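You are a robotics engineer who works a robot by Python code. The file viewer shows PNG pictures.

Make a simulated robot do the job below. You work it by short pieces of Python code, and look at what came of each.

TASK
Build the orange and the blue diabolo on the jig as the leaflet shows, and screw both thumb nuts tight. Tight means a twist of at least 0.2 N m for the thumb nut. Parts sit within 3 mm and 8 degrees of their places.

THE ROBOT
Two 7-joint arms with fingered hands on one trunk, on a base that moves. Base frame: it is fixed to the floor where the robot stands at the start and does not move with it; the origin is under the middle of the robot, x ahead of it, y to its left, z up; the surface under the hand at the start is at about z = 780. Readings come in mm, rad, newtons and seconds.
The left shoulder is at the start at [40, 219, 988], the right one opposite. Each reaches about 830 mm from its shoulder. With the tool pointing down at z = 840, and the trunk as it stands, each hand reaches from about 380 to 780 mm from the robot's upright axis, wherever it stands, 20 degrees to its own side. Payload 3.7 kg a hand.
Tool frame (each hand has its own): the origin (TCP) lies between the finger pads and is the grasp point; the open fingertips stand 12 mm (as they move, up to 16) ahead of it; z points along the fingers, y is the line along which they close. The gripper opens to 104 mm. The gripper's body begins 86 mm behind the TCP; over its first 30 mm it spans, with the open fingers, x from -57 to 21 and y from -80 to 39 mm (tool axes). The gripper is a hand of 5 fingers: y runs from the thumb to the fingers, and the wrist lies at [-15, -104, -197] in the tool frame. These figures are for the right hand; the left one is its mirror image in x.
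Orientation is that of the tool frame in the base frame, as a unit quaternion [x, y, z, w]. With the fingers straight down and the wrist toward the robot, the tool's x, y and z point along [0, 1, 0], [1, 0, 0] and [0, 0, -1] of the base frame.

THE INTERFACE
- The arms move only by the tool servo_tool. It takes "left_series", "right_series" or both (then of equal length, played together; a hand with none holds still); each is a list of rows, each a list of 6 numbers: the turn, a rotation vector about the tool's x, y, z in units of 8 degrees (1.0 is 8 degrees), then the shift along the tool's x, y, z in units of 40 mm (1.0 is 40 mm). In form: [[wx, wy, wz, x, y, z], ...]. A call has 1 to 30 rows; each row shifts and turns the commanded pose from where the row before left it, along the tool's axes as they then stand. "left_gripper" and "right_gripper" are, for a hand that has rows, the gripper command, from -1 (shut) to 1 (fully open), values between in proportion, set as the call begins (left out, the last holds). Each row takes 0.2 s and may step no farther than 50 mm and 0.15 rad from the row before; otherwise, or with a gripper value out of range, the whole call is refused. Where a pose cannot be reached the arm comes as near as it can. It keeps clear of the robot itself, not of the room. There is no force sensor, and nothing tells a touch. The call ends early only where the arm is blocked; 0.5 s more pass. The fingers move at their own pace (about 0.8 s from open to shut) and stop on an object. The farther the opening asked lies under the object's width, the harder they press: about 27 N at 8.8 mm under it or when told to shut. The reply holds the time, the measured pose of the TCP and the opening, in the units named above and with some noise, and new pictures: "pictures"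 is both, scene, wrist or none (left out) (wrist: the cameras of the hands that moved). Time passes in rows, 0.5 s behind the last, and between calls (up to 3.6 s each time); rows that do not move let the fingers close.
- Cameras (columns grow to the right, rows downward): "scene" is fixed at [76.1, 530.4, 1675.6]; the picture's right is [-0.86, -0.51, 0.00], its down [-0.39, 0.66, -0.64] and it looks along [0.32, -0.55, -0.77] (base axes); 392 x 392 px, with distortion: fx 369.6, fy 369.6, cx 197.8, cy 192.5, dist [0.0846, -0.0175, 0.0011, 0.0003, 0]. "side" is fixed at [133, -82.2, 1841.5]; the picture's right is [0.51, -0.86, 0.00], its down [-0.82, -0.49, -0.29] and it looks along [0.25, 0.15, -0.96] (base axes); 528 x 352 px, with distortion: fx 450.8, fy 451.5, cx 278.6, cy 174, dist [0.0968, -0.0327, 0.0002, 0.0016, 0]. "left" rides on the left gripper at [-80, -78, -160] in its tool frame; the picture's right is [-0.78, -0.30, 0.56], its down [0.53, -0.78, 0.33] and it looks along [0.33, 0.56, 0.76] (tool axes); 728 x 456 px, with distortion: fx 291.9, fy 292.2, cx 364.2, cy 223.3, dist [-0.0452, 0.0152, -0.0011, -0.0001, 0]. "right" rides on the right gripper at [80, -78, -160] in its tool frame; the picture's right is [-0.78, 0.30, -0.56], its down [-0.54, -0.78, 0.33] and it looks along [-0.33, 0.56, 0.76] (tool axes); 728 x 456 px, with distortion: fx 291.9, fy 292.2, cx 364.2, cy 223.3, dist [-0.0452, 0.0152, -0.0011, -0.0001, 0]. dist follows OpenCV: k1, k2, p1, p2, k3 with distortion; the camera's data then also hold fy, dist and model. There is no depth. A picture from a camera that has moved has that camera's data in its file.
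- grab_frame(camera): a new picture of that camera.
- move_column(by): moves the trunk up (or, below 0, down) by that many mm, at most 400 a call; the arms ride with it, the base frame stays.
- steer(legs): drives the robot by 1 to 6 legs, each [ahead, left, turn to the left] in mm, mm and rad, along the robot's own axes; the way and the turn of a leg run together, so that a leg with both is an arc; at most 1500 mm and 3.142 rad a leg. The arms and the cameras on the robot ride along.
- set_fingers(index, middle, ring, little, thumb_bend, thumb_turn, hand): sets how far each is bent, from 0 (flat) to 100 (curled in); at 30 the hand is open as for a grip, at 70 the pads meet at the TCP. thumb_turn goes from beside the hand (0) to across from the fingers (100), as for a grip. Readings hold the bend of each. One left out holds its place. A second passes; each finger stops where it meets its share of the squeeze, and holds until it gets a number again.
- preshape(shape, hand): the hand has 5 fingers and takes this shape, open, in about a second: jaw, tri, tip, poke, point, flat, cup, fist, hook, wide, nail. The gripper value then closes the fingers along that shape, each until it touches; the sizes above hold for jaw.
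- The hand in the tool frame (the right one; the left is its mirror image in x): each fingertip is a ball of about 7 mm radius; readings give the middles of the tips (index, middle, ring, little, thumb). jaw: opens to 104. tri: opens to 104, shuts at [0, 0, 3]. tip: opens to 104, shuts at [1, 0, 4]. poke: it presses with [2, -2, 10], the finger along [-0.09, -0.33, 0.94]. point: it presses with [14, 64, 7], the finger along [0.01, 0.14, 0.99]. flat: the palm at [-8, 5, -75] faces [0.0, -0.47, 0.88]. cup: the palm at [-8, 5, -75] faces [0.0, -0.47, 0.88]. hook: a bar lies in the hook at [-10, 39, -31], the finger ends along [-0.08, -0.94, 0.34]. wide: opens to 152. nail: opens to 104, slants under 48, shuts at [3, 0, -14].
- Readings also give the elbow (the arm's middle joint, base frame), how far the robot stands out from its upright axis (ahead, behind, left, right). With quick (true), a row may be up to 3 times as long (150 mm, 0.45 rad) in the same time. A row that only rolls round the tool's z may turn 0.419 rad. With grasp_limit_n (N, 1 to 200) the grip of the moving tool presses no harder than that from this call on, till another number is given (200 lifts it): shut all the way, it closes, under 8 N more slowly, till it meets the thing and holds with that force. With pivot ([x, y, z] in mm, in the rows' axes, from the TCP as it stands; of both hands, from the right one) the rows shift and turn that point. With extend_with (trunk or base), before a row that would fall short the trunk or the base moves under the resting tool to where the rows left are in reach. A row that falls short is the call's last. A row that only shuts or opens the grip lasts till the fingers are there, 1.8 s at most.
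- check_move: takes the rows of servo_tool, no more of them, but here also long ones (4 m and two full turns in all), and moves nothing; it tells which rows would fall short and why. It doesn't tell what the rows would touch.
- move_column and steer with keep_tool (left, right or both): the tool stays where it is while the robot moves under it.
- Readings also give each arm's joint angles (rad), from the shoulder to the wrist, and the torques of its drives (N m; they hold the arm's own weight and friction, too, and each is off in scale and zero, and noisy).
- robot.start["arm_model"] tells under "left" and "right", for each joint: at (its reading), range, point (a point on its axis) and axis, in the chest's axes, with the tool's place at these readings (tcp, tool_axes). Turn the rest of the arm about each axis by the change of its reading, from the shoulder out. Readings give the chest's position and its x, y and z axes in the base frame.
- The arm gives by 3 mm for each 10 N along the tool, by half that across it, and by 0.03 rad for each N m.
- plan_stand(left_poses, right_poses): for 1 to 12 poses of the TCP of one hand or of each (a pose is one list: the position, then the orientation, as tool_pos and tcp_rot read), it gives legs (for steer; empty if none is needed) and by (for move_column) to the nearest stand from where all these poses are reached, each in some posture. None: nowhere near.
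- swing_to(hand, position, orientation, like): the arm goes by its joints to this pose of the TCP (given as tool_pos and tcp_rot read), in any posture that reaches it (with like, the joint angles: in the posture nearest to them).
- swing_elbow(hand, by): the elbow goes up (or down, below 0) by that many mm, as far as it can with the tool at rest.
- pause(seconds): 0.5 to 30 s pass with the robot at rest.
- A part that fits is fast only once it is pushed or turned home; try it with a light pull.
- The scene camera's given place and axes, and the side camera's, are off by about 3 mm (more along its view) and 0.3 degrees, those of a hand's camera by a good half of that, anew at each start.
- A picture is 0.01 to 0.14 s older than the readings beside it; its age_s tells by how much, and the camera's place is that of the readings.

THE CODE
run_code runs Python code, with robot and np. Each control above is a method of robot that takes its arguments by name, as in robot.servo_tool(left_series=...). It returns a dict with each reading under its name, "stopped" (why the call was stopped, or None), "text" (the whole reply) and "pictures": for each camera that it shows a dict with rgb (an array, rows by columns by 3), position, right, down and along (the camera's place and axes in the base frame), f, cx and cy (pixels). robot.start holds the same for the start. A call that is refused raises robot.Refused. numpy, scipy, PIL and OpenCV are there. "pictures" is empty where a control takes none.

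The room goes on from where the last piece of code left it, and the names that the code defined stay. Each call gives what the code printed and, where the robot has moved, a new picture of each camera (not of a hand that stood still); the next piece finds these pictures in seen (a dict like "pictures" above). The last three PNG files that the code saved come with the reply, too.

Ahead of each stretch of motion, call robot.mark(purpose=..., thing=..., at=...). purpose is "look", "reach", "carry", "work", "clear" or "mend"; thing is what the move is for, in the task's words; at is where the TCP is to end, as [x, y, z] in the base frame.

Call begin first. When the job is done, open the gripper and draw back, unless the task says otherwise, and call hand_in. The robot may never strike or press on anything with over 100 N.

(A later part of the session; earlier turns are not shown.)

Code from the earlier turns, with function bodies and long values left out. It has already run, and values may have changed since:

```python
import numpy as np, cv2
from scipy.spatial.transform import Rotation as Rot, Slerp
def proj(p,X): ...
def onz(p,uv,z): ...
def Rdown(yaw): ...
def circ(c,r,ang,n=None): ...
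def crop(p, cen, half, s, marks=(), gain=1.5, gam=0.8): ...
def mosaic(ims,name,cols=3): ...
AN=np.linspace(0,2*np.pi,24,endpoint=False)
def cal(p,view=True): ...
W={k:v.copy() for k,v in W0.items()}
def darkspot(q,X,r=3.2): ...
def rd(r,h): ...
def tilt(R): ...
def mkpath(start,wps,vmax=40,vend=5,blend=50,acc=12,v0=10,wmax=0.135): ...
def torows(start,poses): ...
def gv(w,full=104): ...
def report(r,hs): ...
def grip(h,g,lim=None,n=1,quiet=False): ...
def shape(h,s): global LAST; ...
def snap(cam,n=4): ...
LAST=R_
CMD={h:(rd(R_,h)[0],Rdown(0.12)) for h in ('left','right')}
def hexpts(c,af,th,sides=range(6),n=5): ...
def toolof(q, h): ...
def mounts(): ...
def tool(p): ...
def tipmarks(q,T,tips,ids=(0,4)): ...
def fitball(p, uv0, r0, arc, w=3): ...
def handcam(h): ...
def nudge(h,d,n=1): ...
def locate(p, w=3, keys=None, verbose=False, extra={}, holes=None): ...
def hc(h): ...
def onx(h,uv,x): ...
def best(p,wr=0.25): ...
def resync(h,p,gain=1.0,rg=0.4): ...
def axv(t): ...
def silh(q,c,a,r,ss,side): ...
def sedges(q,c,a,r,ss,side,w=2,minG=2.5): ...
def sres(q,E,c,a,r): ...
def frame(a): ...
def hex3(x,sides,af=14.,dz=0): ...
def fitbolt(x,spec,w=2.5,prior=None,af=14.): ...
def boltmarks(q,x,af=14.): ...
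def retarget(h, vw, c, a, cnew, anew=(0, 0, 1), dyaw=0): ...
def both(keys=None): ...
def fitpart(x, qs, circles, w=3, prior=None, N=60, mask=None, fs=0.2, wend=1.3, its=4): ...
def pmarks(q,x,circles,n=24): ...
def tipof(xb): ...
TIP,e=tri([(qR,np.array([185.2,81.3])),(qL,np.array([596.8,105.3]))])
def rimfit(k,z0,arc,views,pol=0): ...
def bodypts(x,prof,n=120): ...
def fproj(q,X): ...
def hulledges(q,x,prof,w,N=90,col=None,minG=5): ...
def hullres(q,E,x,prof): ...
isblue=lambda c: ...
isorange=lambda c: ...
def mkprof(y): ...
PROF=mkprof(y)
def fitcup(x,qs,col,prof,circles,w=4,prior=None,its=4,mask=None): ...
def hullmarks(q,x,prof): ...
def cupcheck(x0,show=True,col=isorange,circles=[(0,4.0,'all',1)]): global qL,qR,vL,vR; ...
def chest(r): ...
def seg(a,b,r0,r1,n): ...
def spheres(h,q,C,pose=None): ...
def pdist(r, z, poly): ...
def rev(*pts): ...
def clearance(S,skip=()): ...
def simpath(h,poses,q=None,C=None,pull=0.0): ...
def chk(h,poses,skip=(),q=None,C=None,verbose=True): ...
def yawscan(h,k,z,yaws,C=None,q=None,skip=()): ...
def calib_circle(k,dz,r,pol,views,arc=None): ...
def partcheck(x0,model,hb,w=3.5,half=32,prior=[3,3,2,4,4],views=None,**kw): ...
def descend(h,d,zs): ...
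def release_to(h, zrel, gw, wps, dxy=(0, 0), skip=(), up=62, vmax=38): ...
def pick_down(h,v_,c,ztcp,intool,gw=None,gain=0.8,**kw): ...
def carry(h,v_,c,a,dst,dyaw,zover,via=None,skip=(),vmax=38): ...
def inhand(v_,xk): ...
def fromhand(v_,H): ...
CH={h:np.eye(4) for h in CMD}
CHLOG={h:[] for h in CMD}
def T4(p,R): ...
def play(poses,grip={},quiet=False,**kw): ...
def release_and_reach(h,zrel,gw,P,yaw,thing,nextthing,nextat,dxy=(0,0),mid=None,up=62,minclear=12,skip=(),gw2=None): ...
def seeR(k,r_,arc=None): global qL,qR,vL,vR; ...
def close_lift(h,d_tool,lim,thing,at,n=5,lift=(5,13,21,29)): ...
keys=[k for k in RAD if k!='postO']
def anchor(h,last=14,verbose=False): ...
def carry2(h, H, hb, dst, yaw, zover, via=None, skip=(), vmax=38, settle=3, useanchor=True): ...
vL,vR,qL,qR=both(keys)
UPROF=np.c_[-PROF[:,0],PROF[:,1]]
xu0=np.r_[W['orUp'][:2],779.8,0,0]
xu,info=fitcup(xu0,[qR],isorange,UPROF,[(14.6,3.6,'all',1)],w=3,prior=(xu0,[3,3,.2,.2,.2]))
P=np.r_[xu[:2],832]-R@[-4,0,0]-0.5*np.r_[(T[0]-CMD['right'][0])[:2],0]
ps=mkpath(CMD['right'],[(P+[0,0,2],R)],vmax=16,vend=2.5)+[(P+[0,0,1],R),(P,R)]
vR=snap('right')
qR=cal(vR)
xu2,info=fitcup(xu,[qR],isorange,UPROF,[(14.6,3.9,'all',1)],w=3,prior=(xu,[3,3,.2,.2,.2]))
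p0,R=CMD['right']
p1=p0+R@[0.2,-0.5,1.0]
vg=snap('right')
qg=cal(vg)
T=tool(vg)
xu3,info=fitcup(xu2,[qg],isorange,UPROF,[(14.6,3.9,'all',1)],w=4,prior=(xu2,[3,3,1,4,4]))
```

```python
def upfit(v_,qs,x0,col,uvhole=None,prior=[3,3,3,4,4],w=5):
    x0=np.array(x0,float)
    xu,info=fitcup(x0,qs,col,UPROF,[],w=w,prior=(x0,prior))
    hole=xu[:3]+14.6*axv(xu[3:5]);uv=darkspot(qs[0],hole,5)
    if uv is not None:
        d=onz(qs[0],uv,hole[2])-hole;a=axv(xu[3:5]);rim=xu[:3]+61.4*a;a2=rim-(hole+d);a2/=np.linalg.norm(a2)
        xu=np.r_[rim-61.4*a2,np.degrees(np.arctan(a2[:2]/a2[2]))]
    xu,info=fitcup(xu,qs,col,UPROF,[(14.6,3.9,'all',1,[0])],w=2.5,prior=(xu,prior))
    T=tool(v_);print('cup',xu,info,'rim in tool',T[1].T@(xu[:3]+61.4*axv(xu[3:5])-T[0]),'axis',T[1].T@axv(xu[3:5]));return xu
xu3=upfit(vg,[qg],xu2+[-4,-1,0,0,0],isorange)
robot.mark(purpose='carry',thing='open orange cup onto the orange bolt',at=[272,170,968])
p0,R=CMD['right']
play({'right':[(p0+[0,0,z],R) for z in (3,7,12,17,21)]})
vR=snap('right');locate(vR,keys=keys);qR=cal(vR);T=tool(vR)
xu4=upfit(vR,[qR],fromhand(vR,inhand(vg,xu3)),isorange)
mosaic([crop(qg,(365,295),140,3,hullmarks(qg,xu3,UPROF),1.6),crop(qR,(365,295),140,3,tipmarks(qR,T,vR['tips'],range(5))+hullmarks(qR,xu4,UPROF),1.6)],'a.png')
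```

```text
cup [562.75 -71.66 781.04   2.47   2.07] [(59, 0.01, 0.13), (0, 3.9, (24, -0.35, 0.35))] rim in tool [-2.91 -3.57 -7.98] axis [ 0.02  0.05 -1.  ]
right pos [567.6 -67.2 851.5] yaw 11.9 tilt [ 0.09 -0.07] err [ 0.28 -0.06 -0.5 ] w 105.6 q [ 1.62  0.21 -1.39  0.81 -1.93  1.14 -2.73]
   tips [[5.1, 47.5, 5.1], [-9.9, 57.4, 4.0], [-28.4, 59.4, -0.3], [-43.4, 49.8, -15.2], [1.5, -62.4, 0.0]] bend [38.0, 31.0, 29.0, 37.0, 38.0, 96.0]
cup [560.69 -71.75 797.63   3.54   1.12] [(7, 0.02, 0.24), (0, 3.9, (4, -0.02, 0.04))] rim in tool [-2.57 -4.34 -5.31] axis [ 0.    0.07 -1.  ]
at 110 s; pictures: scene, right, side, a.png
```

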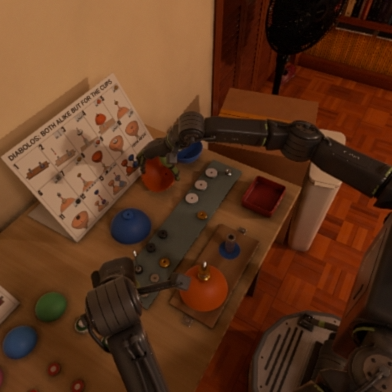

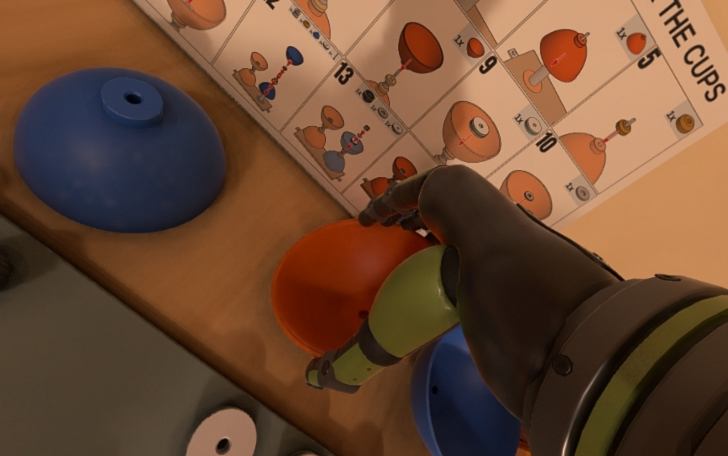

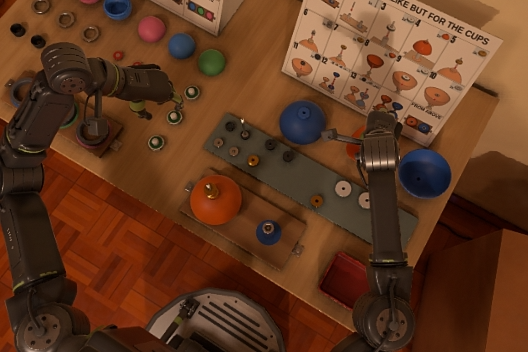

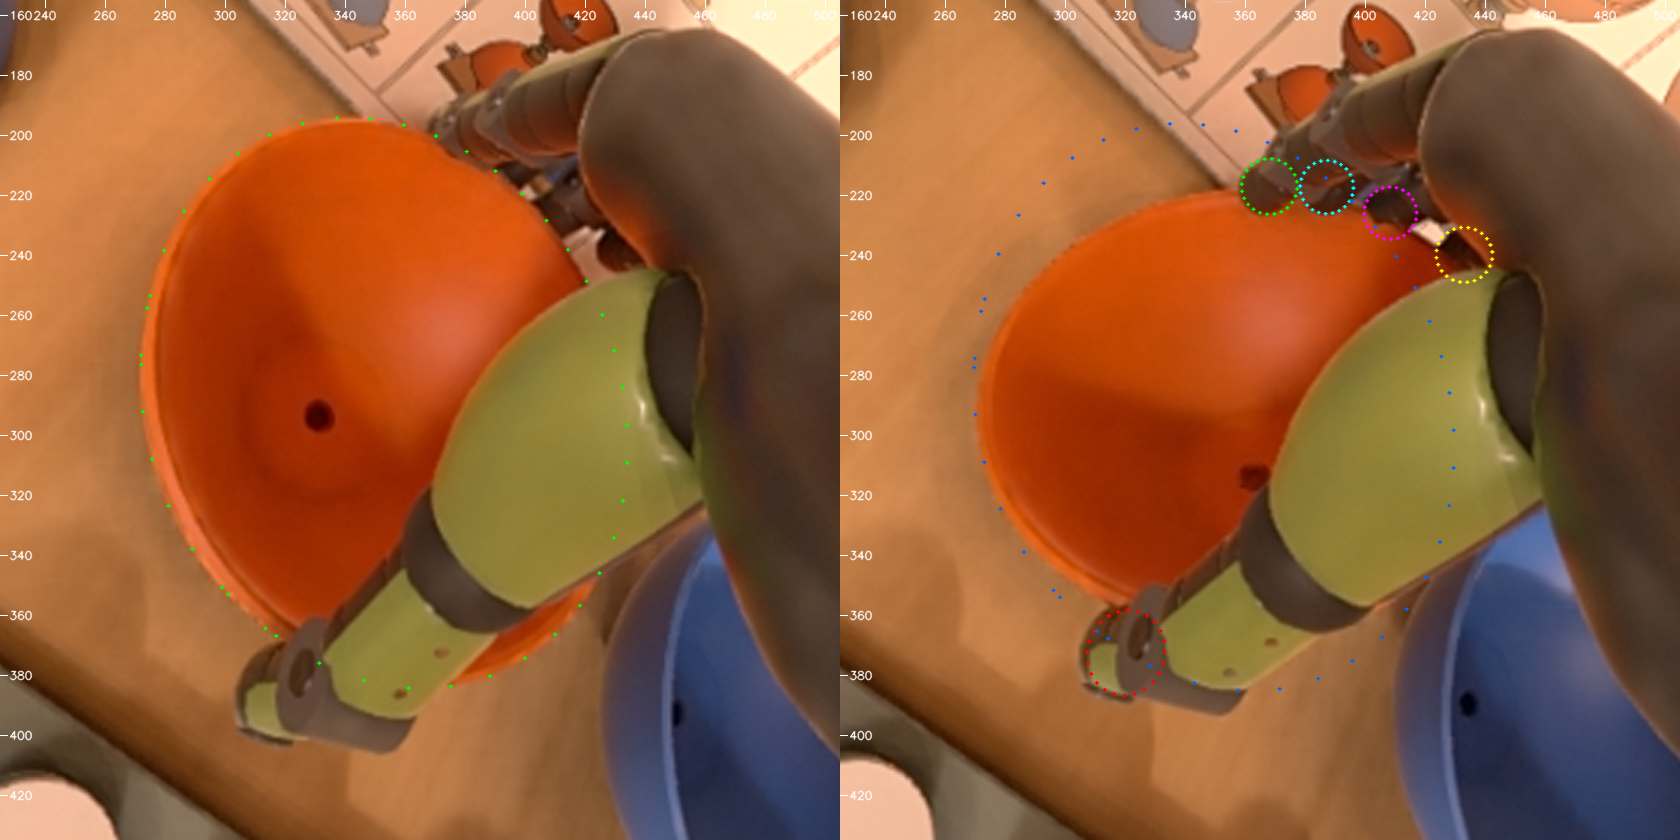

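```python
vR=snap('right');locate(vR,keys=keys);qR=cal(vR);T=tool(vR);qS=cal(snap('scene',8));qD=cal(snap('side',8))
best=None
for tx,ty in [(10,25),(20,25),(25,10),(15,35),(25,30)]:
    a=axv((tx,ty));rim=T[0]+T[1]@[-3,-4,5];x0=np.r_[rim-61.4*a,tx,ty]
    try:
        x1,info=fitcup(x0,[qR,qS],isorange,UPROF,[],w=10,prior=(x0,[20,20,20,20,20]));x1,info=fitcup(x1,[qR,qS],isorange,UPROF,[],w=4)
    except Exception as e: print(e);continue
    h=proj(qR,x1[:3]+14.6*axv(x1[3:5]))[0];print(x1,info,h)
    sc=np.linalg.norm(h-[363,314])
    if best is None or sc<best[0]: best=(sc,x1)
x1=best[1];print('lowest',np.r_[bodypts(x1,UPROF),circ(x1[:3],14,AN,axv(x1[3:5]))][:,2].min())
mosaic([crop(qR,(365,295),120,2.8,hullmarks(qR,x1,UPROF),1.6),crop(qS,(160,170),42,8,hullmarks(qS,x1,UPROF),2),crop(qD,(368,143),42,8,hullmarks(qD,x1,UPROF),2)],'a.png')
```

```text
[ 565.87 -111.84  806.11    5.82   42.23] [(40, 0.0, 0.15), (38, 0.1, 0.34)] [362.7  313.34]
[ 565.86 -111.89  806.11    5.86   42.31] [(40, -0.01, 0.15), (38, 0.11, 0.34)] [362.71 313.37]
[ 565.85 -111.83  806.11    5.82   42.21] [(40, 0.0, 0.13), (38, 0.1, 0.34)] [362.68 313.35]
[ 565.88 -111.84  806.1     5.8    42.21] [(40, 0.0, 0.14), (38, 0.1, 0.34)] [362.7  313.34]
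[ 565.87 -111.84  806.11    5.81   42.23] [(40, 0.0, 0.15), (38, 0.1, 0.34)] [362.7  313.34]
lowest 796.0987339392831
at 110 s; pictures: none, as the robot has not moved
```

```python
mosaic([crop(qR,(365,295),120,2.8,hullmarks(qR,x1,UPROF),1.6),crop(qS,(160,170),42,8,hullmarks(qS,x1,UPROF),2),crop(qD,(368,143),42,8,hullmarks(qD,x1,UPROF),2)],'b.png')
for nm,uv in (('wide',[333,379]),('134',[335,380]),('115',[326,381]),('105',[325,368])): print(nm,onx('right',uv,9))
Hc=inhand(vR,x1);print(Hc)
a=axv(x1[3:5]);rim=x1[:3]+61.4*a;T=tool(vR);CMD['right']=anchor('right')
for dyaw in (0,-10,10):
    p1,R1=retarget('right',vR,rim,a,[562,-60,779.8+61.4+8],dyaw=dyaw)
    ps=mkpath(CMD['right'],[(p1,R1)],vmax=22,wmax=0.08)+[(p1-[0,0,8],R1)]
    w_,sim=chk('right',ps,skip=('orUp',));print(sim[-1][0],robot.check_move(right_series=torows(CMD['right'],ps))['text'])
```

```text
wide [  9.   -66.12 -30.19]
134 [  9.   -66.39 -32.25]
115 [  9.   -67.44 -24.35]
105 [  9.   -61.9  -18.89]
(array([-43.07, -11.74,  47.62]), array([ 0.64,  0.22, -0.74]))
right rows 12 ikerr 0.0 margin 0.23 {'blUp': (26, 11, 41), 'table': (26, 11, 7), 'leaflet': (80, 11, 41), 'blueDome': (137, 0, 43)}
[ 1.28  0.49 -1.08  1.07 -1.58  0.71 -2.77] every row is in reach
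right fingertips at the last pose, as now bent (base frame): [[603.0, -46.0, 854.0], [616.0, -56.0, 847.0], [623.0, -72.0, 839.0], [616.0, -94.0, 838.0], [498.0, -65.0, 832.0]]
right rows 13 ikerr 0.0 margin 0.29 {'blUp': (22, 12, 41), 'table': (34, 12, 7), 'leaflet': (89, 12, 41), 'blueDome': (136, 12, 40)}
[ 1.31  0.54 -1.2   1.24 -1.93  0.62 -2.26] every row is in reach
right fingertips at the last pose, as now bent (base frame): [[605.0, -53.0, 854.0], [616.0, -66.0, 847.0], [620.0, -82.0, 839.0], [609.0, -103.0, 838.0], [498.0, -54.0, 832.0]]
right rows 12 ikerr 33.2 margin 0.00 {'table': (17, 11, 7), 'blUp': (29, 11, 29), 'leaflet': (71, 11, 41), 'blueDome': (137, 0, 43)}
[ 1.25  0.35 -0.81  0.82 -1.51  0.95 -3.  ] right hand would fall short: row 9 (row 9: joint 7 at its end (1 is at the shoulder); short by 1.0 mm and 0.07 rad; another posture of the arm reaches the last pose; with extend_with the robot looks for a place from which the rows are in reach)
right fingertips at the last pose, as now bent (base frame): [[600.0, -39.0, 854.0], [615.0, -47.0, 847.0], [624.0, -61.0, 839.0], [621.0, -84.0, 838.0], [500.0, -76.0, 832.0]]
at 110 s; pictures: scene, side
```

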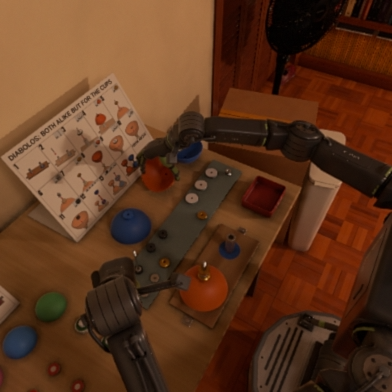

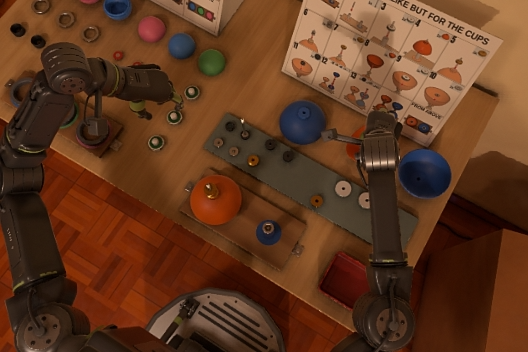

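```python
robot.mark(purpose='mend',thing='open orange cup: right it and set it down for a new grip',at=[562,-62,842])
p1,R1=retarget('right',vR,rim,a,[562,-62,779.8+61.4+8],dyaw=-5)
ps=mkpath(CMD['right'],[(p1,R1)],vmax=22,wmax=0.08,vend=4)
play({'right':ps})
vR=snap('right');locate(vR,keys=keys,verbose=True);qR=cal(vR);T=tool(vR);qS=cal(snap('scene',8));qD=cal(snap('side',8))
x0=fromhand(vR,Hc);x1,info=fitcup(x0,[qR,qS],isorange,UPROF,[],w=6,prior=(x0,[9,9,9,9,9]));print(x0,x1,info,inhand(vR,x1))
mosaic([crop(qR,(365,295),120,2.7,hullmarks(qR,x1,UPROF)+[proj(qR,x1[:3]+14.6*axv(x1[3:5]))],1.6),crop(qS,(160,170),40,8,hullmarks(qS,x1,UPROF),2),crop(qD,(368,143),40,8,hullmarks(qD,x1,UPROF),2)],'a.png')
```

```text
right pos [558.2 -60.4 851.9] yaw 2.2 tilt [ 7.83 37.79] err [-0.67  0.13  0.02] w 106.6 q [ 1.3   0.53 -1.13  1.18 -1.76  0.67 -2.5 ]
   tips [[5.7, 58.9, 2.8], [-10.9, 59.8, 4.3], [-28.4, 59.4, -0.3], [-42.9, 57.1, -19.1], [0.1, -60.7, 0.9]] bend [31.0, 30.0, 30.0, 30.0, 34.0, 97.0]
locate right [ 0.38  0.23  0.22 -0.35  1.78 -1.47] {'nut1': 0.04, 'nut2': 0.06}
[560.82 -61.75 787.3    0.11   0.09] [560.5  -96.59 785.7   12.91  36.19] [(16, 0.01, 0.1), (78, -0.05, 0.19)] (array([-70.25, -13.73,  25.85]), array([ 0.91,  0.37, -0.18]))
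at 113 s; pictures: scene, right, side, a.png
```

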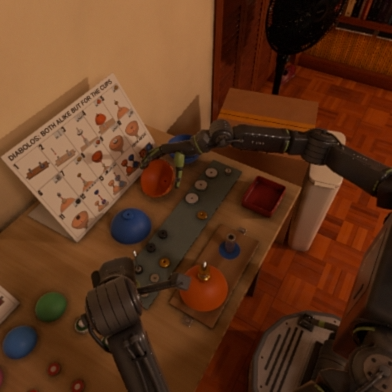

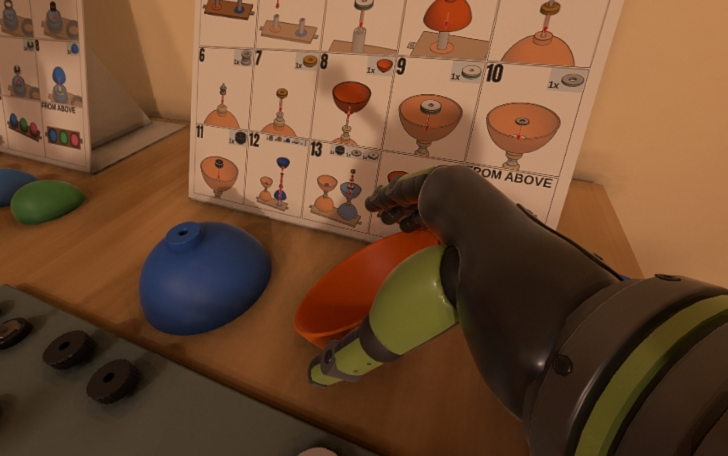

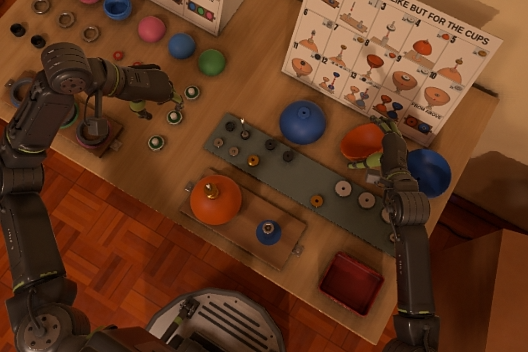

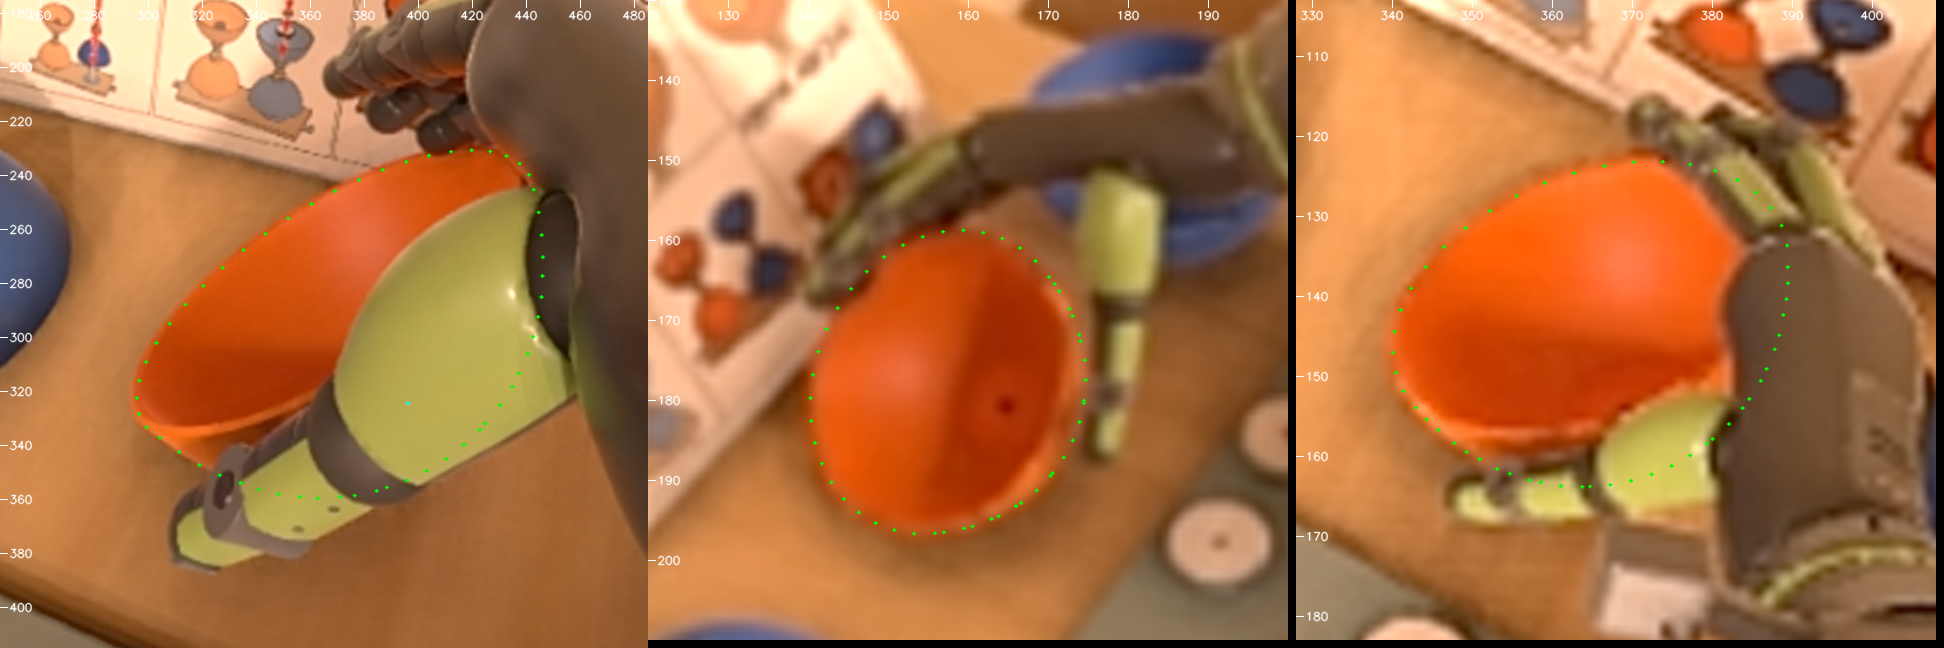

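```python
x2,info=fitcup(x1,[qR,qS,qD],isorange,UPROF,[(14.6,3.6,'all',1,[1])],w=2.5);a=axv(x2[3:5]);print(x2,info,'tilt',np.degrees(np.arccos(a[2])),'low',bodypts(x2,UPROF)[:,2].min(),circ(x2[:3],14,AN,a)[:,2].min(),'rim',x2[:3]+61.4*a)
rim=x2[:3]+61.4*a
def gpose(h,rim,a,spin,intool):
    R=Rot.align_vectors([a],[[0,0,1.]])[0].as_matrix()@Rdown(spin);it=np.array(intool,float)*([1,1,1] if h=='right' else [-1,1,1]);return rim-R@it,R
C0=chest(LAST)
for h in('right','left'):
  for sh in ([0,0,0],[70,0,0],[70,50,0],[100,40,0]) if h=='right' else ([60,0,0],[70,-50,0]):
    C=(C0[0]+sh,C0[1])
    for spin in (-45,-30,-15,0,15):
        p,R=gpose(h,rim,a,spin,[-9,0,-14]);ps=mkpath((CMD[h][0]+sh+[0,0,60],CMD[h][1]),[(p+90*a,R),(p,R)],vmax=60)
        q,err,mg,S=simpath(h,ps,None,C)[-1]
        if err<3: print(h,sh,spin,'mg %.2f'%mg,q,[(round(d),k,j) for d,k,j in clearance(S,('orUp',))[:3]])
```

```text
[559.44 -96.01 788.47  13.47  36.92] [(41, -0.01, 0.13), (77, -0.03, 0.22), (44, 0.04, 0.2), (1, 3.6, (24, 0.15, 0.17))] tilt 38.26282603884751 low 781.575488290402 779.8038956762076 rim [570.99 -59.78 836.68]
right [70, 0, 0] 0 mg 0.28 [ 1.66 -0.12 -1.74  0.69 -2.11  1.59 -2.56] [(51, 'blueDome', 44), (55, 'leaflet', 37), (83, 'b2', 45)]
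right [70, 50, 0] -45 mg 0.02 [ 1.54 -0.38 -1.95  0.13 -2.29  1.68 -2.09] [(24, 'blueDome', 44), (61, 'B', 7), (63, 'leaflet', 37)]
right [70, 50, 0] -30 mg 0.27 [ 1.62 -0.12 -1.81  0.64 -2.3   1.74 -2.13] [(20, 'blueDome', 44), (58, 'leaflet', 37), (84, 'blUp', 41)]
right [70, 50, 0] -15 mg 0.34 [ 1.66 -0.02 -1.8   0.81 -2.2   1.66 -2.3 ] [(32, 'blueDome', 44), (55, 'leaflet', 37), (84, 'blUp', 41)]
right [70, 50, 0] 0 mg 0.42 [ 1.69  0.05 -1.76  0.88 -2.1   1.58 -2.52] [(51, 'blueDome', 44), (55, 'leaflet', 37), (83, 'b2', 45)]
right [70, 50, 0] 15 mg 0.21 [ 1.69  0.1  -1.71  0.89 -2.    1.53 -2.79] [(58, 'leaflet', 37), (73, 'blueDome', 33), (90, 'blUp', 41)]
right [100, 40, 0] -45 mg 0.08 [ 1.59 -0.17 -1.81  0.67 -2.36  1.92 -1.88] [(24, 'blueDome', 44), (63, 'leaflet', 37), (82, 'table', 17)]
right [100, 40, 0] -30 mg 0.16 [ 1.65 -0.05 -1.83  0.88 -2.25  1.84 -2.01] [(20, 'blueDome', 44), (58, 'leaflet', 37), (84, 'blUp', 41)]
right [100, 40, 0] -15 mg 0.26 [ 1.69  0.04 -1.81  1.01 -2.16  1.75 -2.18] [(32, 'blueDome', 44), (55, 'leaflet', 37), (84, 'blUp', 41)]
right [100, 40, 0] 0 mg 0.35 [ 1.71  0.11 -1.77  1.08 -2.07  1.65 -2.41] [(51, 'blueDome', 44), (55, 'leaflet', 37), (83, 'b2', 45)]
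right [100, 40, 0] 15 mg 0.34 [ 1.71  0.16 -1.72  1.09 -1.98  1.58 -2.67] [(58, 'leaflet', 37), (73, 'blueDome', 33), (90, 'blUp', 41)]
left [60, 0, 0] -45 mg 0.44 [ 1.25  0.04 -0.79  0.73  1.59 -1.   -0.26] [(-7, 'O', 7), (10, 'b2', 13), (13, 'table', 7)]
left [60, 0, 0] -30 mg 0.48 [ 1.26  0.08 -0.89  0.86  1.41 -0.96  0.19] [(2, 'O', 7), (15, 'table', 7), (24, 'b2', 13)]
left [60, 0, 0] -15 mg 0.48 [ 1.31  0.08 -0.97  0.91  1.26 -1.    0.59] [(1, 'O', 8), (27, 'table', 7), (40, 'b2', 12)]
left [60, 0, 0] 0 mg 0.44 [ 1.37  0.04 -1.03  0.88  1.17 -1.09  0.92] [(-5, 'O', 7), (45, 'table', 7), (59, 'b2', 11)]
left [60, 0, 0] 15 mg 0.37 [ 1.44 -0.03 -1.08  0.77  1.14 -1.21  1.16] [(-19, 'O', 7), (56, 'blueDome', 41), (57, 'leaflet', 37)]
left [70, -50, 0] -45 mg 0.58 [ 1.19  0.18 -0.78  0.91  1.61 -1.05 -0.22] [(-22, 'O', 7), (-3, 'table', 7), (7, 'b2', 13)]
left [70, -50, 0] -30 mg 0.62 [ 1.21  0.22 -0.87  1.03  1.44 -1.01  0.21] [(-11, 'O', 7), (1, 'table', 7), (21, 'b2', 12)]
left [70, -50, 0] -15 mg 0.63 [ 1.26  0.22 -0.94  1.08  1.29 -1.05  0.6 ] [(-1, 'O', 7), (14, 'table', 7), (36, 'b2', 12)]
left [70, -50, 0] 0 mg 0.60 [ 1.32  0.2  -1.01  1.07  1.19 -1.14  0.93] [(-8, 'O', 7), (31, 'table', 7), (53, 'b2', 11)]
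left [70, -50, 0] 15 mg 0.55 [ 1.39  0.14 -1.06  0.99  1.15 -1.26  1.19] [(-18, 'O', 7), (50, 'table', 7), (56, 'blueDome', 41)]
at 113 s; pictures: none, as the robot has not moved
```

```python
robot.mark(purpose='mend',thing='open orange cup: new grip along its tilted axis',at=[571,-60,830])
pG,RG=gpose('right',rim,a,0,[-7,0,-14]);sh=np.array([75,45,0.])
p0,R=CMD['right'];Rm=Rot.from_rotvec(0.35*Rot.from_matrix(RG@Rdown(0).T).as_rotvec()).as_matrix()@Rdown(0)
ps=[(p0,R)]*1+mkpath(CMD['right'],[(p0-55*R[:,2],R,25),(pG+100*a+[0,-20,12]-sh,Rm)],vmax=35)
w_,sim=chk('right',ps[3:],q=simpath('right',ps[:3])[-1][0],skip=('orUp',))
print([ (p[0].round(),tilt(p[1]).round()) for p in ps])
```

```text
right rows 9 ikerr 0.0 margin 0.52 {'blUp': (61, 0, 41), 'table': (70, 0, 7), 'leaflet': (126, 0, 41), 'blueDome': (172, 8, 43)}
[(array([559., -61., 852.]), array([ 8., 38.])), (array([557., -71., 864.]), array([ 8., 38.])), (array([553., -89., 885.]), array([ 8., 37.])), (array([546., -93., 895.]), array([ 7., 32.])), (array([540., -89., 898.]), array([ 6., 25.])), (array([535., -85., 901.]), array([ 4., 18.])), (array([529., -81., 903.]), array([ 3., 11.])), (array([524., -77., 906.]), array([1., 4.])), (array([519., -74., 908.]), array([-1., -3.])), (array([516., -71., 910.]), array([-2., -8.])), (array([513., -69., 911.]), array([ -3., -11.])), (array([512., -68., 912.]), array([ -4., -13.]))]
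at 113 s; pictures: none, as the robot has not moved
```

```python
play({'right':ps},{'right':gv(140,152)})
def reanchor(r,hs=('left','right')):
    global LAST
    LAST=r
    for h in hs:
        CMD[h]=rd(r,h);CH[h]=np.eye(4);CHLOG[h]=[dict(ch=np.eye(4),pose=rd(r,h),t=r['time_s'],n=0,d=0,q=np.array(r[h+'_joint angles']),tq=np.array(r[h+'_joint torques']))]
r=robot.steer(legs=[[75,45,0]],keep_tool='left');print(r['stopped'],r['robot x, y, heading'],r['chest position']);reanchor(r);report(r,('left','right'))
ps=mkpath(CMD['right'],[(pG+85*a,RG,20),(pG+45*a,RG)],vmax=25,vend=3)
w_,sim=chk('right',ps,skip=('orUp',));assert min(v[0] for v in w_.values())>15 and max(s[1] for s in sim)<3
play({'right':ps})
vR=snap('right');locate(vR,keys=keys,verbose=True);qR=cal(vR);T=tool(vR);qS=cal(snap('scene',8));qD=cal(snap('side',8))
x2,info=fitcup(x2,[qR],isorange,UPROF,[(14.6,3.7,'all',1,[0])],w=3,prior=(x2,[1,1,.3,2,2]));a=axv(x2[3:5]);rim=x2[:3]+61.4*a;print(x2,info,'rim in tool',T[1].T@(rim-T[0]),T[1].T@a)
mosaic([crop(qR,(335,295),120,2.7,hullmarks(qR,x2,UPROF)+[proj(qR,x2[:3]+14.6*a)],1.6),crop(qS,(160,170),40,8,hullmarks(qS,x2,UPROF),2)],'a.png')
```

```text
right pos [512.2 -68.2 913.2] yaw -0.5 tilt [ -4.1 -12.8] err [0.48 0.21 1.12] w 139.5 q [ 1.78  0.17 -1.5   0.97 -2.01  1.51 -2.44]
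   tips [[6.9, 75.6, -9.2], [-11.4, 76.8, -8.3], [-28.3, 78.1, -11.7], [-43.8, 70.7, -29.7], [-0.6, -77.8, -8.3]] bend [19.0, 20.0, 18.0, 9.0, 0.0, 100.0]
None [-59.2, 67.3, -0.0] [-61.9, 64.6, 990.1]
left pos [352.7 323.7 981.1] yaw -42.1 tilt [-0.3   0.12] err [0. 0. 0.] w 45.9 q [ 1.4   1.09 -0.65  1.93  1.71 -1.67  0.12]
   tips [[-0.5, 30.4, 4.4], [9.0, -3.6, -47.1], [24.3, -7.1, -55.6], [35.3, -8.4, -62.8], [-0.4, -32.2, 2.9]] bend [51.0, 93.0, 95.0, 96.0, 52.0, 100.0]
right pos [585.6 -24.8 913.3] yaw -0.6 tilt [ -4.12 -12.79] err [0. 0. 0.] w 139.5 q [ 1.77  0.17 -1.5   0.98 -2.01  1.5  -2.43]
   tips [[6.9, 75.6, -9.2], [-11.4, 76.8, -8.3], [-28.3, 78.1, -11.7], [-44.2, 71.9, -31.7], [-0.6, -77.8, -8.3]] bend [19.0, 20.0, 18.0, 8.0, 0.0, 100.0]
right rows 7 ikerr 0.0 margin 0.22 {'leaflet': (66, 6, 37), 'blueDome': (86, 6, 44), 'b2': (89, 6, 45), 'blUp': (126, 6, 41)}
right pos [575.9 -36.8 854.9] yaw -3.6 tilt [-10.73 -33.43] err [-0.48 -0.94 -1.99] w 139.5 q [ 1.72 -0.06 -1.71  0.73 -2.1   1.62 -2.6 ]
   tips [[6.9, 75.6, -9.2], [-11.4, 76.8, -8.3], [-28.3, 78.1, -11.7], [-44.2, 71.9, -31.7], [-0.6, -77.8, -8.3]] bend [19.0, 20.0, 18.0, 8.0, 0.0, 100.0]
locate right [-0.44  0.28 -0.54  0.91 -1.71 -1.05] {'w3': 0.26, 'w4': 0.31}
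[558.27 -95.22 788.53  14.76  37.33] [(56, -0.02, 0.17), (0, 3.7, (24, -0.39, 0.56))] rim in tool [-7.04 -0.4  30.26] [ 0.01  0.02 -1.  ]
at 121 s; pictures: scene, right, side, a.png
```

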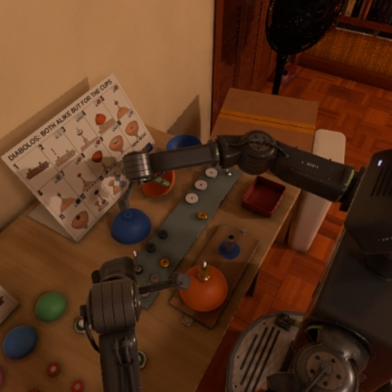

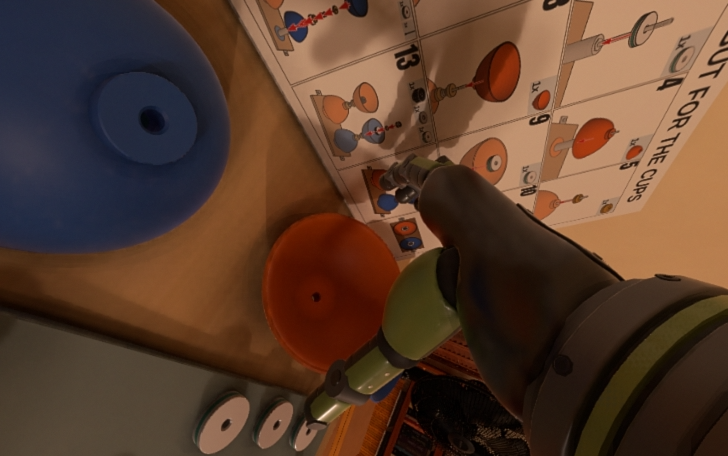

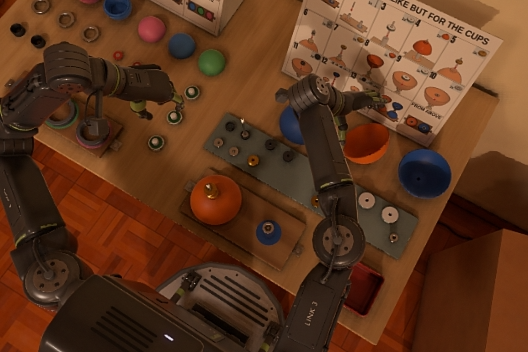

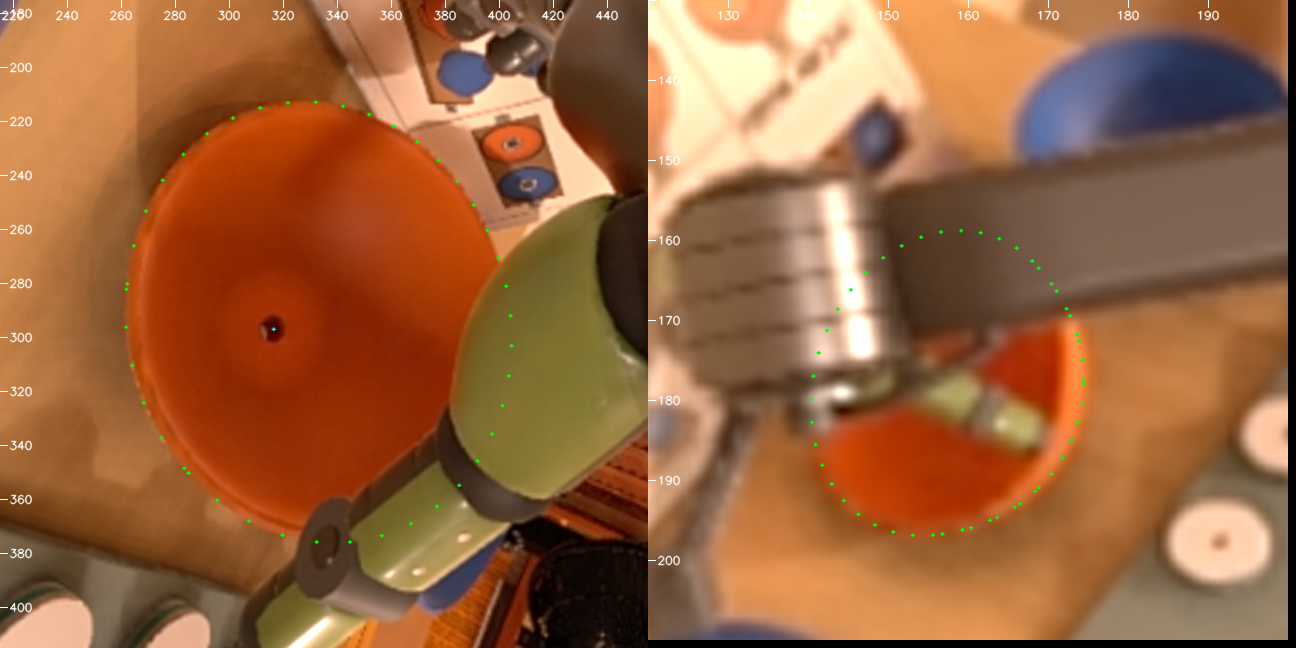

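```python
p0,R=CMD['right'];p1=p0+R@[0,-0.4,44.5]
play({'right':mkpath(CMD['right'],[(p1,R)],vmax=12,vend=2.5)},{'right':gv(135,152)})
vR=snap('right');locate(vR,keys=keys);qR=cal(vR);T=tool(vR)
x3=upfit(vR,[qR],x2,isorange,prior=[1,1,.5,2,2],w=3);im0=crop(qR,(355,295),120,2.7,hullmarks(qR,x3,UPROF),1.8)
ct=T[1].T@(x3[:3]+61.4*axv(x3[3:5])-T[0]);assert np.linalg.norm(ct-[-7,-0.5,-14])<3.5
grip('right',-1,7)
vR=snap('right');locate(vR,keys=keys);qR=cal(vR);T=tool(vR)
x4=upfit(vR,[qR],x3,isorange,prior=[4,4,4,5,5],w=6)
mosaic([im0,crop(qR,(355,295),120,2.7,tipmarks(qR,T,vR['tips'],range(5))+hullmarks(qR,x4,UPROF),1.8),crop(cal(snap('side',6)),(368,143),40,8,[],2)],'a.png')
```

```text
right pos [566.8 -61.1 822.9] yaw -3.6 tilt [-10.73 -33.43] err [-0.82  0.99  0.87] w 134.9 q [ 1.68  0.07 -1.73  0.93 -2.12  1.61 -2.5 ]
   tips [[6.8, 73.9, -6.6], [-11.2, 74.0, -6.0], [-28.1, 75.1, -10.0], [-43.9, 70.2, -28.9], [0.1, -75.0, -8.0]] bend [21.0, 22.0, 19.0, 11.0, 0.0, 100.0]
cup [558.4  -94.78 789.73  14.58  37.27] [(45, 0.03, 0.11), (0, 3.9, (24, -0.28, 0.28))] rim in tool [ -6.81   1.1  -12.54] axis [ 0.01  0.01 -1.  ]
right pos [566.9 -61.6 822.9] yaw -3.7 tilt [-10.91 -33.55] err [-0.72  0.49  0.87] w 116.5 q [ 1.68  0.07 -1.73  0.93 -2.12  1.61 -2.5 ]
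   tips [[6.2, 65.4, -2.4], [-11.0, 58.8, 3.6], [-26.7, 58.0, 0.4], [-43.4, 53.8, -18.6], [0.3, -70.3, -4.1]] bend [27.0, 30.0, 32.0, 33.0, 0.0, 97.0]
cup [555.81 -95.08 789.69  13.7   37.78] [(52, 0.0, 0.12), (0, 3.9, (24, -0.16, 0.23))] rim in tool [ -5.83  -2.36 -12.12] axis [ 0.02 -0.   -1.  ]
at 124 s; pictures: scene, right, side, a.png
```

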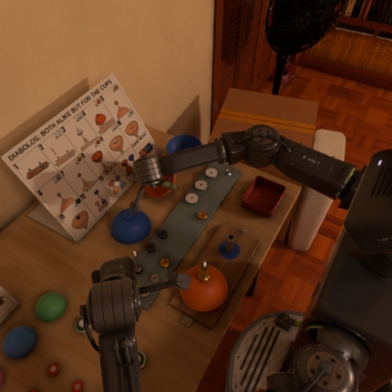

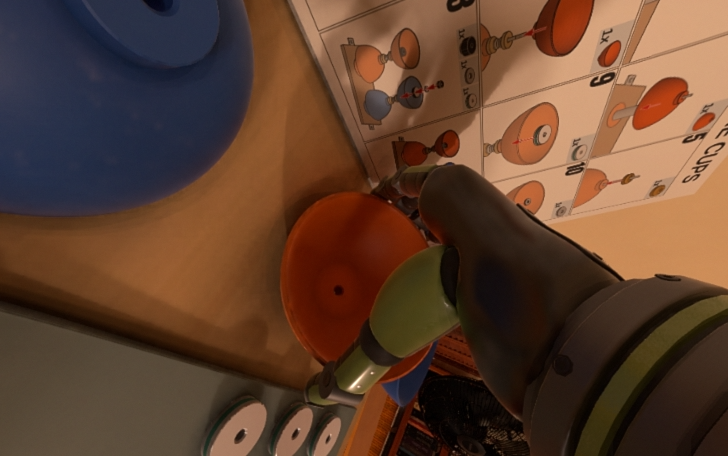

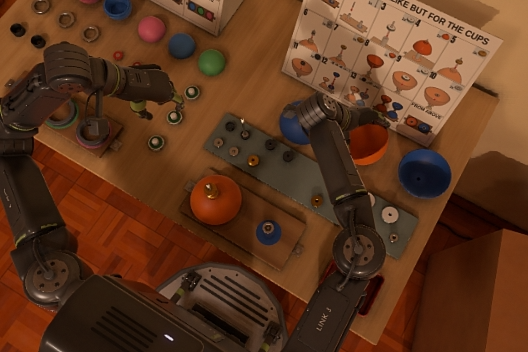

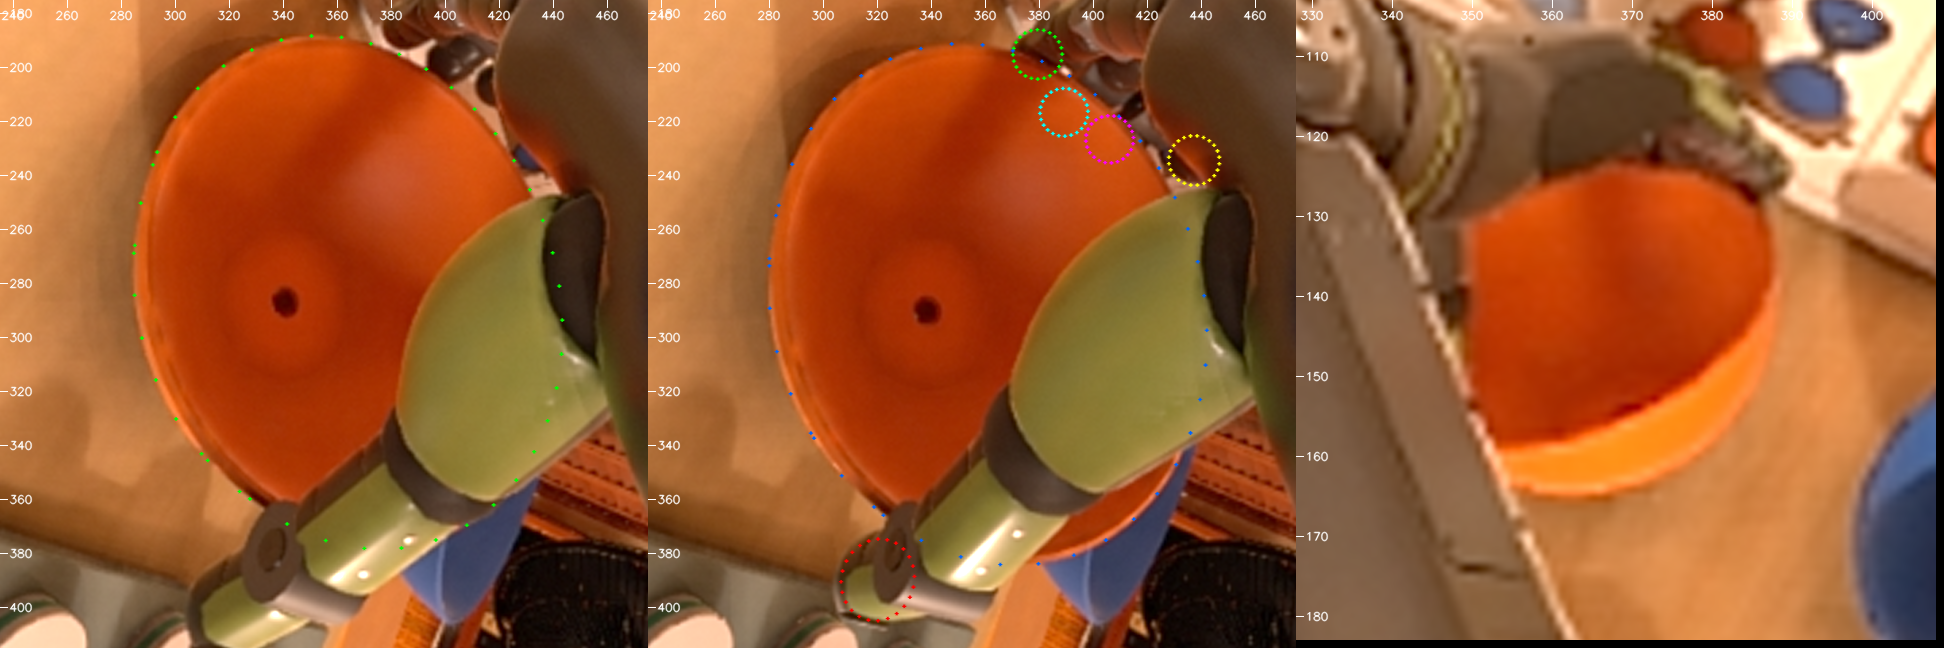

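```python
vR=snap('right');locate(vR,keys=keys);qR=cal(vR);im0=crop(qR,(390,215),50,6.4,[],2.2)
grip('right',-1,12,n=3)
vR=snap('right');locate(vR,keys=keys);qR=cal(vR);T=tool(vR)
x5=upfit(vR,[qR],x4,isorange,prior=[4,4,4,5,5],w=6)
mosaic([im0,crop(qR,(390,215),50,6.4,[],2.2),crop(qR,(355,295),120,2.66,tipmarks(qR,T,vR['tips'],range(5))+hullmarks(qR,x5,UPROF),1.8)],'a.png')
```

```text
right pos [565.3 -61.7 823.2] yaw -3.6 tilt [-10.87 -33.54] err [-2.32  0.39  1.17] w 114.7 q [ 1.68  0.07 -1.73  0.92 -2.12  1.61 -2.5 ]
   tips [[5.8, 65.3, -1.8], [-11.6, 62.3, 2.6], [-28.6, 61.2, -0.8], [-42.7, 55.5, -19.3], [0.2, -63.2, 0.3]] bend [28.0, 28.0, 29.0, 31.0, 38.0, 97.0]
cup [559.5  -96.11 789.34  12.22  37.76] [(50, -0.01, 0.18), (0, 3.9, (24, 0.16, 0.25))] rim in tool [ -5.6    1.16 -11.75] axis [ 0.02 -0.02 -1.  ]
at 125 s; pictures: scene, side, a.png
```

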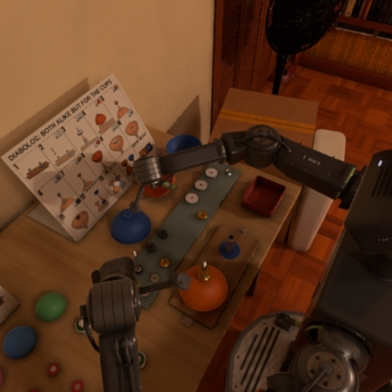

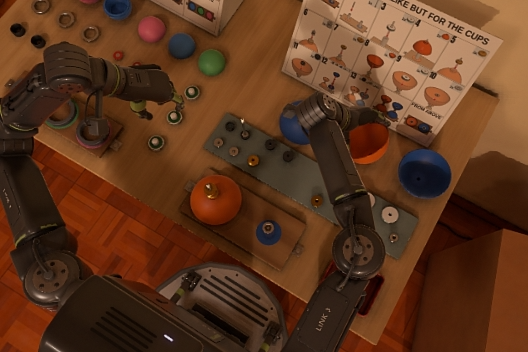

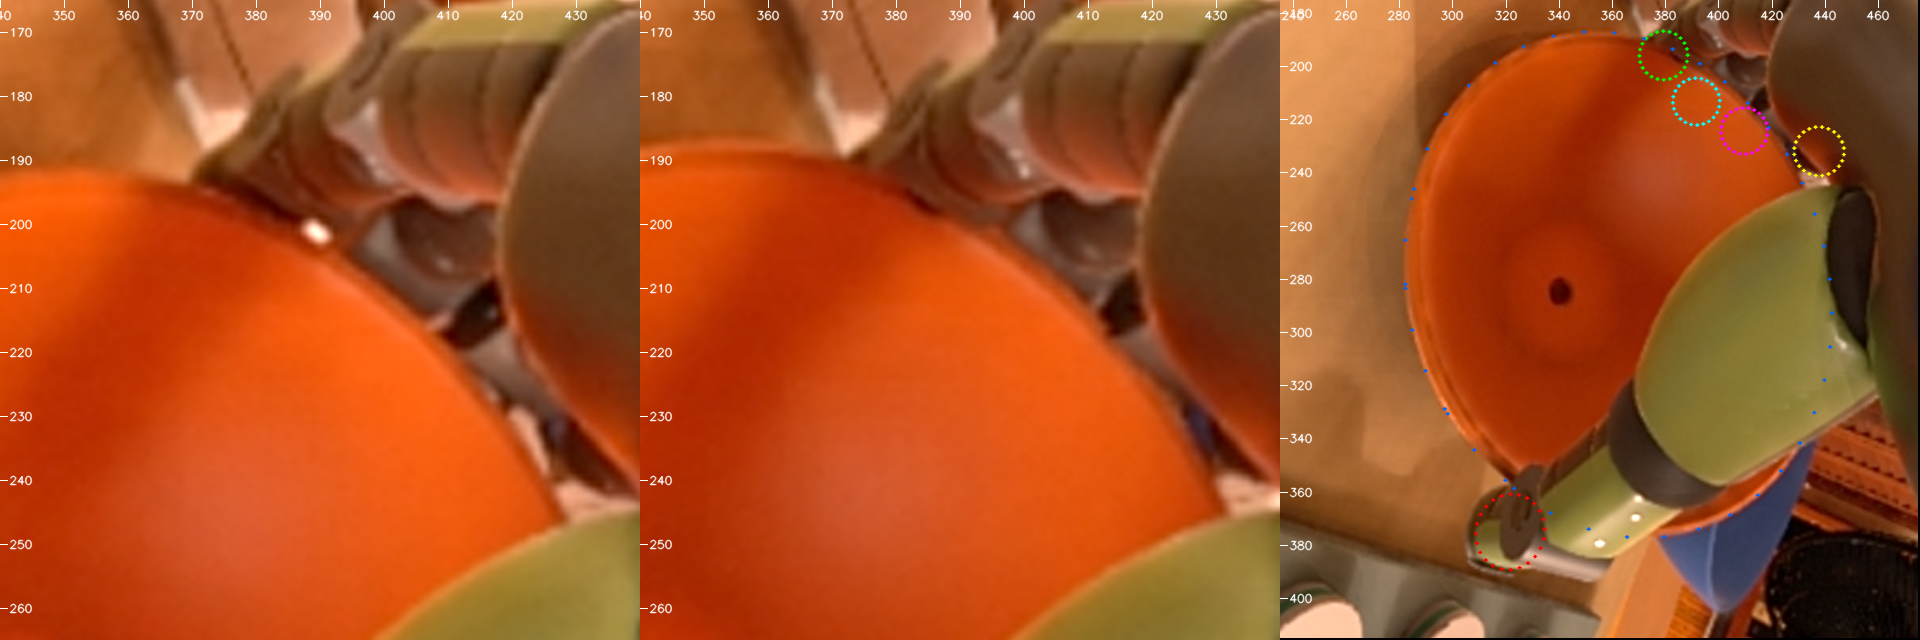

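```python
Hc=inhand(vR,x5)
p0,R=CMD['right']
play({'right':[(p0+[0,0,z],R) for z in (1.5,4,6.5,8,8,8)]})
vR=snap('right');locate(vR,keys=keys);qR=cal(vR);T=tool(vR)
x6=upfit(vR,[qR],fromhand(vR,Hc),isorange,prior=[4,4,4,5,5],w=6)
mosaic([crop(qR,(355,295),120,2.66,tipmarks(qR,T,vR['tips'],range(5))+hullmarks(qR,x6,UPROF),1.8)],'a.png')
```

```text
right pos [568.  -63.4 830.6] yaw -3.6 tilt [-10.87 -33.54] err [ 0.38 -1.31  0.57] w 114.6 q [ 1.69  0.07 -1.73  0.92 -2.11  1.62 -2.51]
   tips [[6.0, 64.8, -1.4], [-11.1, 61.2, 3.2], [-26.1, 59.8, 0.0], [-42.7, 55.5, -19.3], [0.0, -63.0, -1.3]] bend [28.0, 29.0, 30.0, 31.0, 22.0, 97.0]
cup [560.57 -98.13 794.38  12.4   37.29] [(48, 0.01, 0.13), (0, 3.9, (22, -0.28, 0.56))] rim in tool [ -5.95   0.69 -11.23] axis [ 0.01 -0.02 -1.  ]
at 126 s; pictures: scene, right, side, a.png
```

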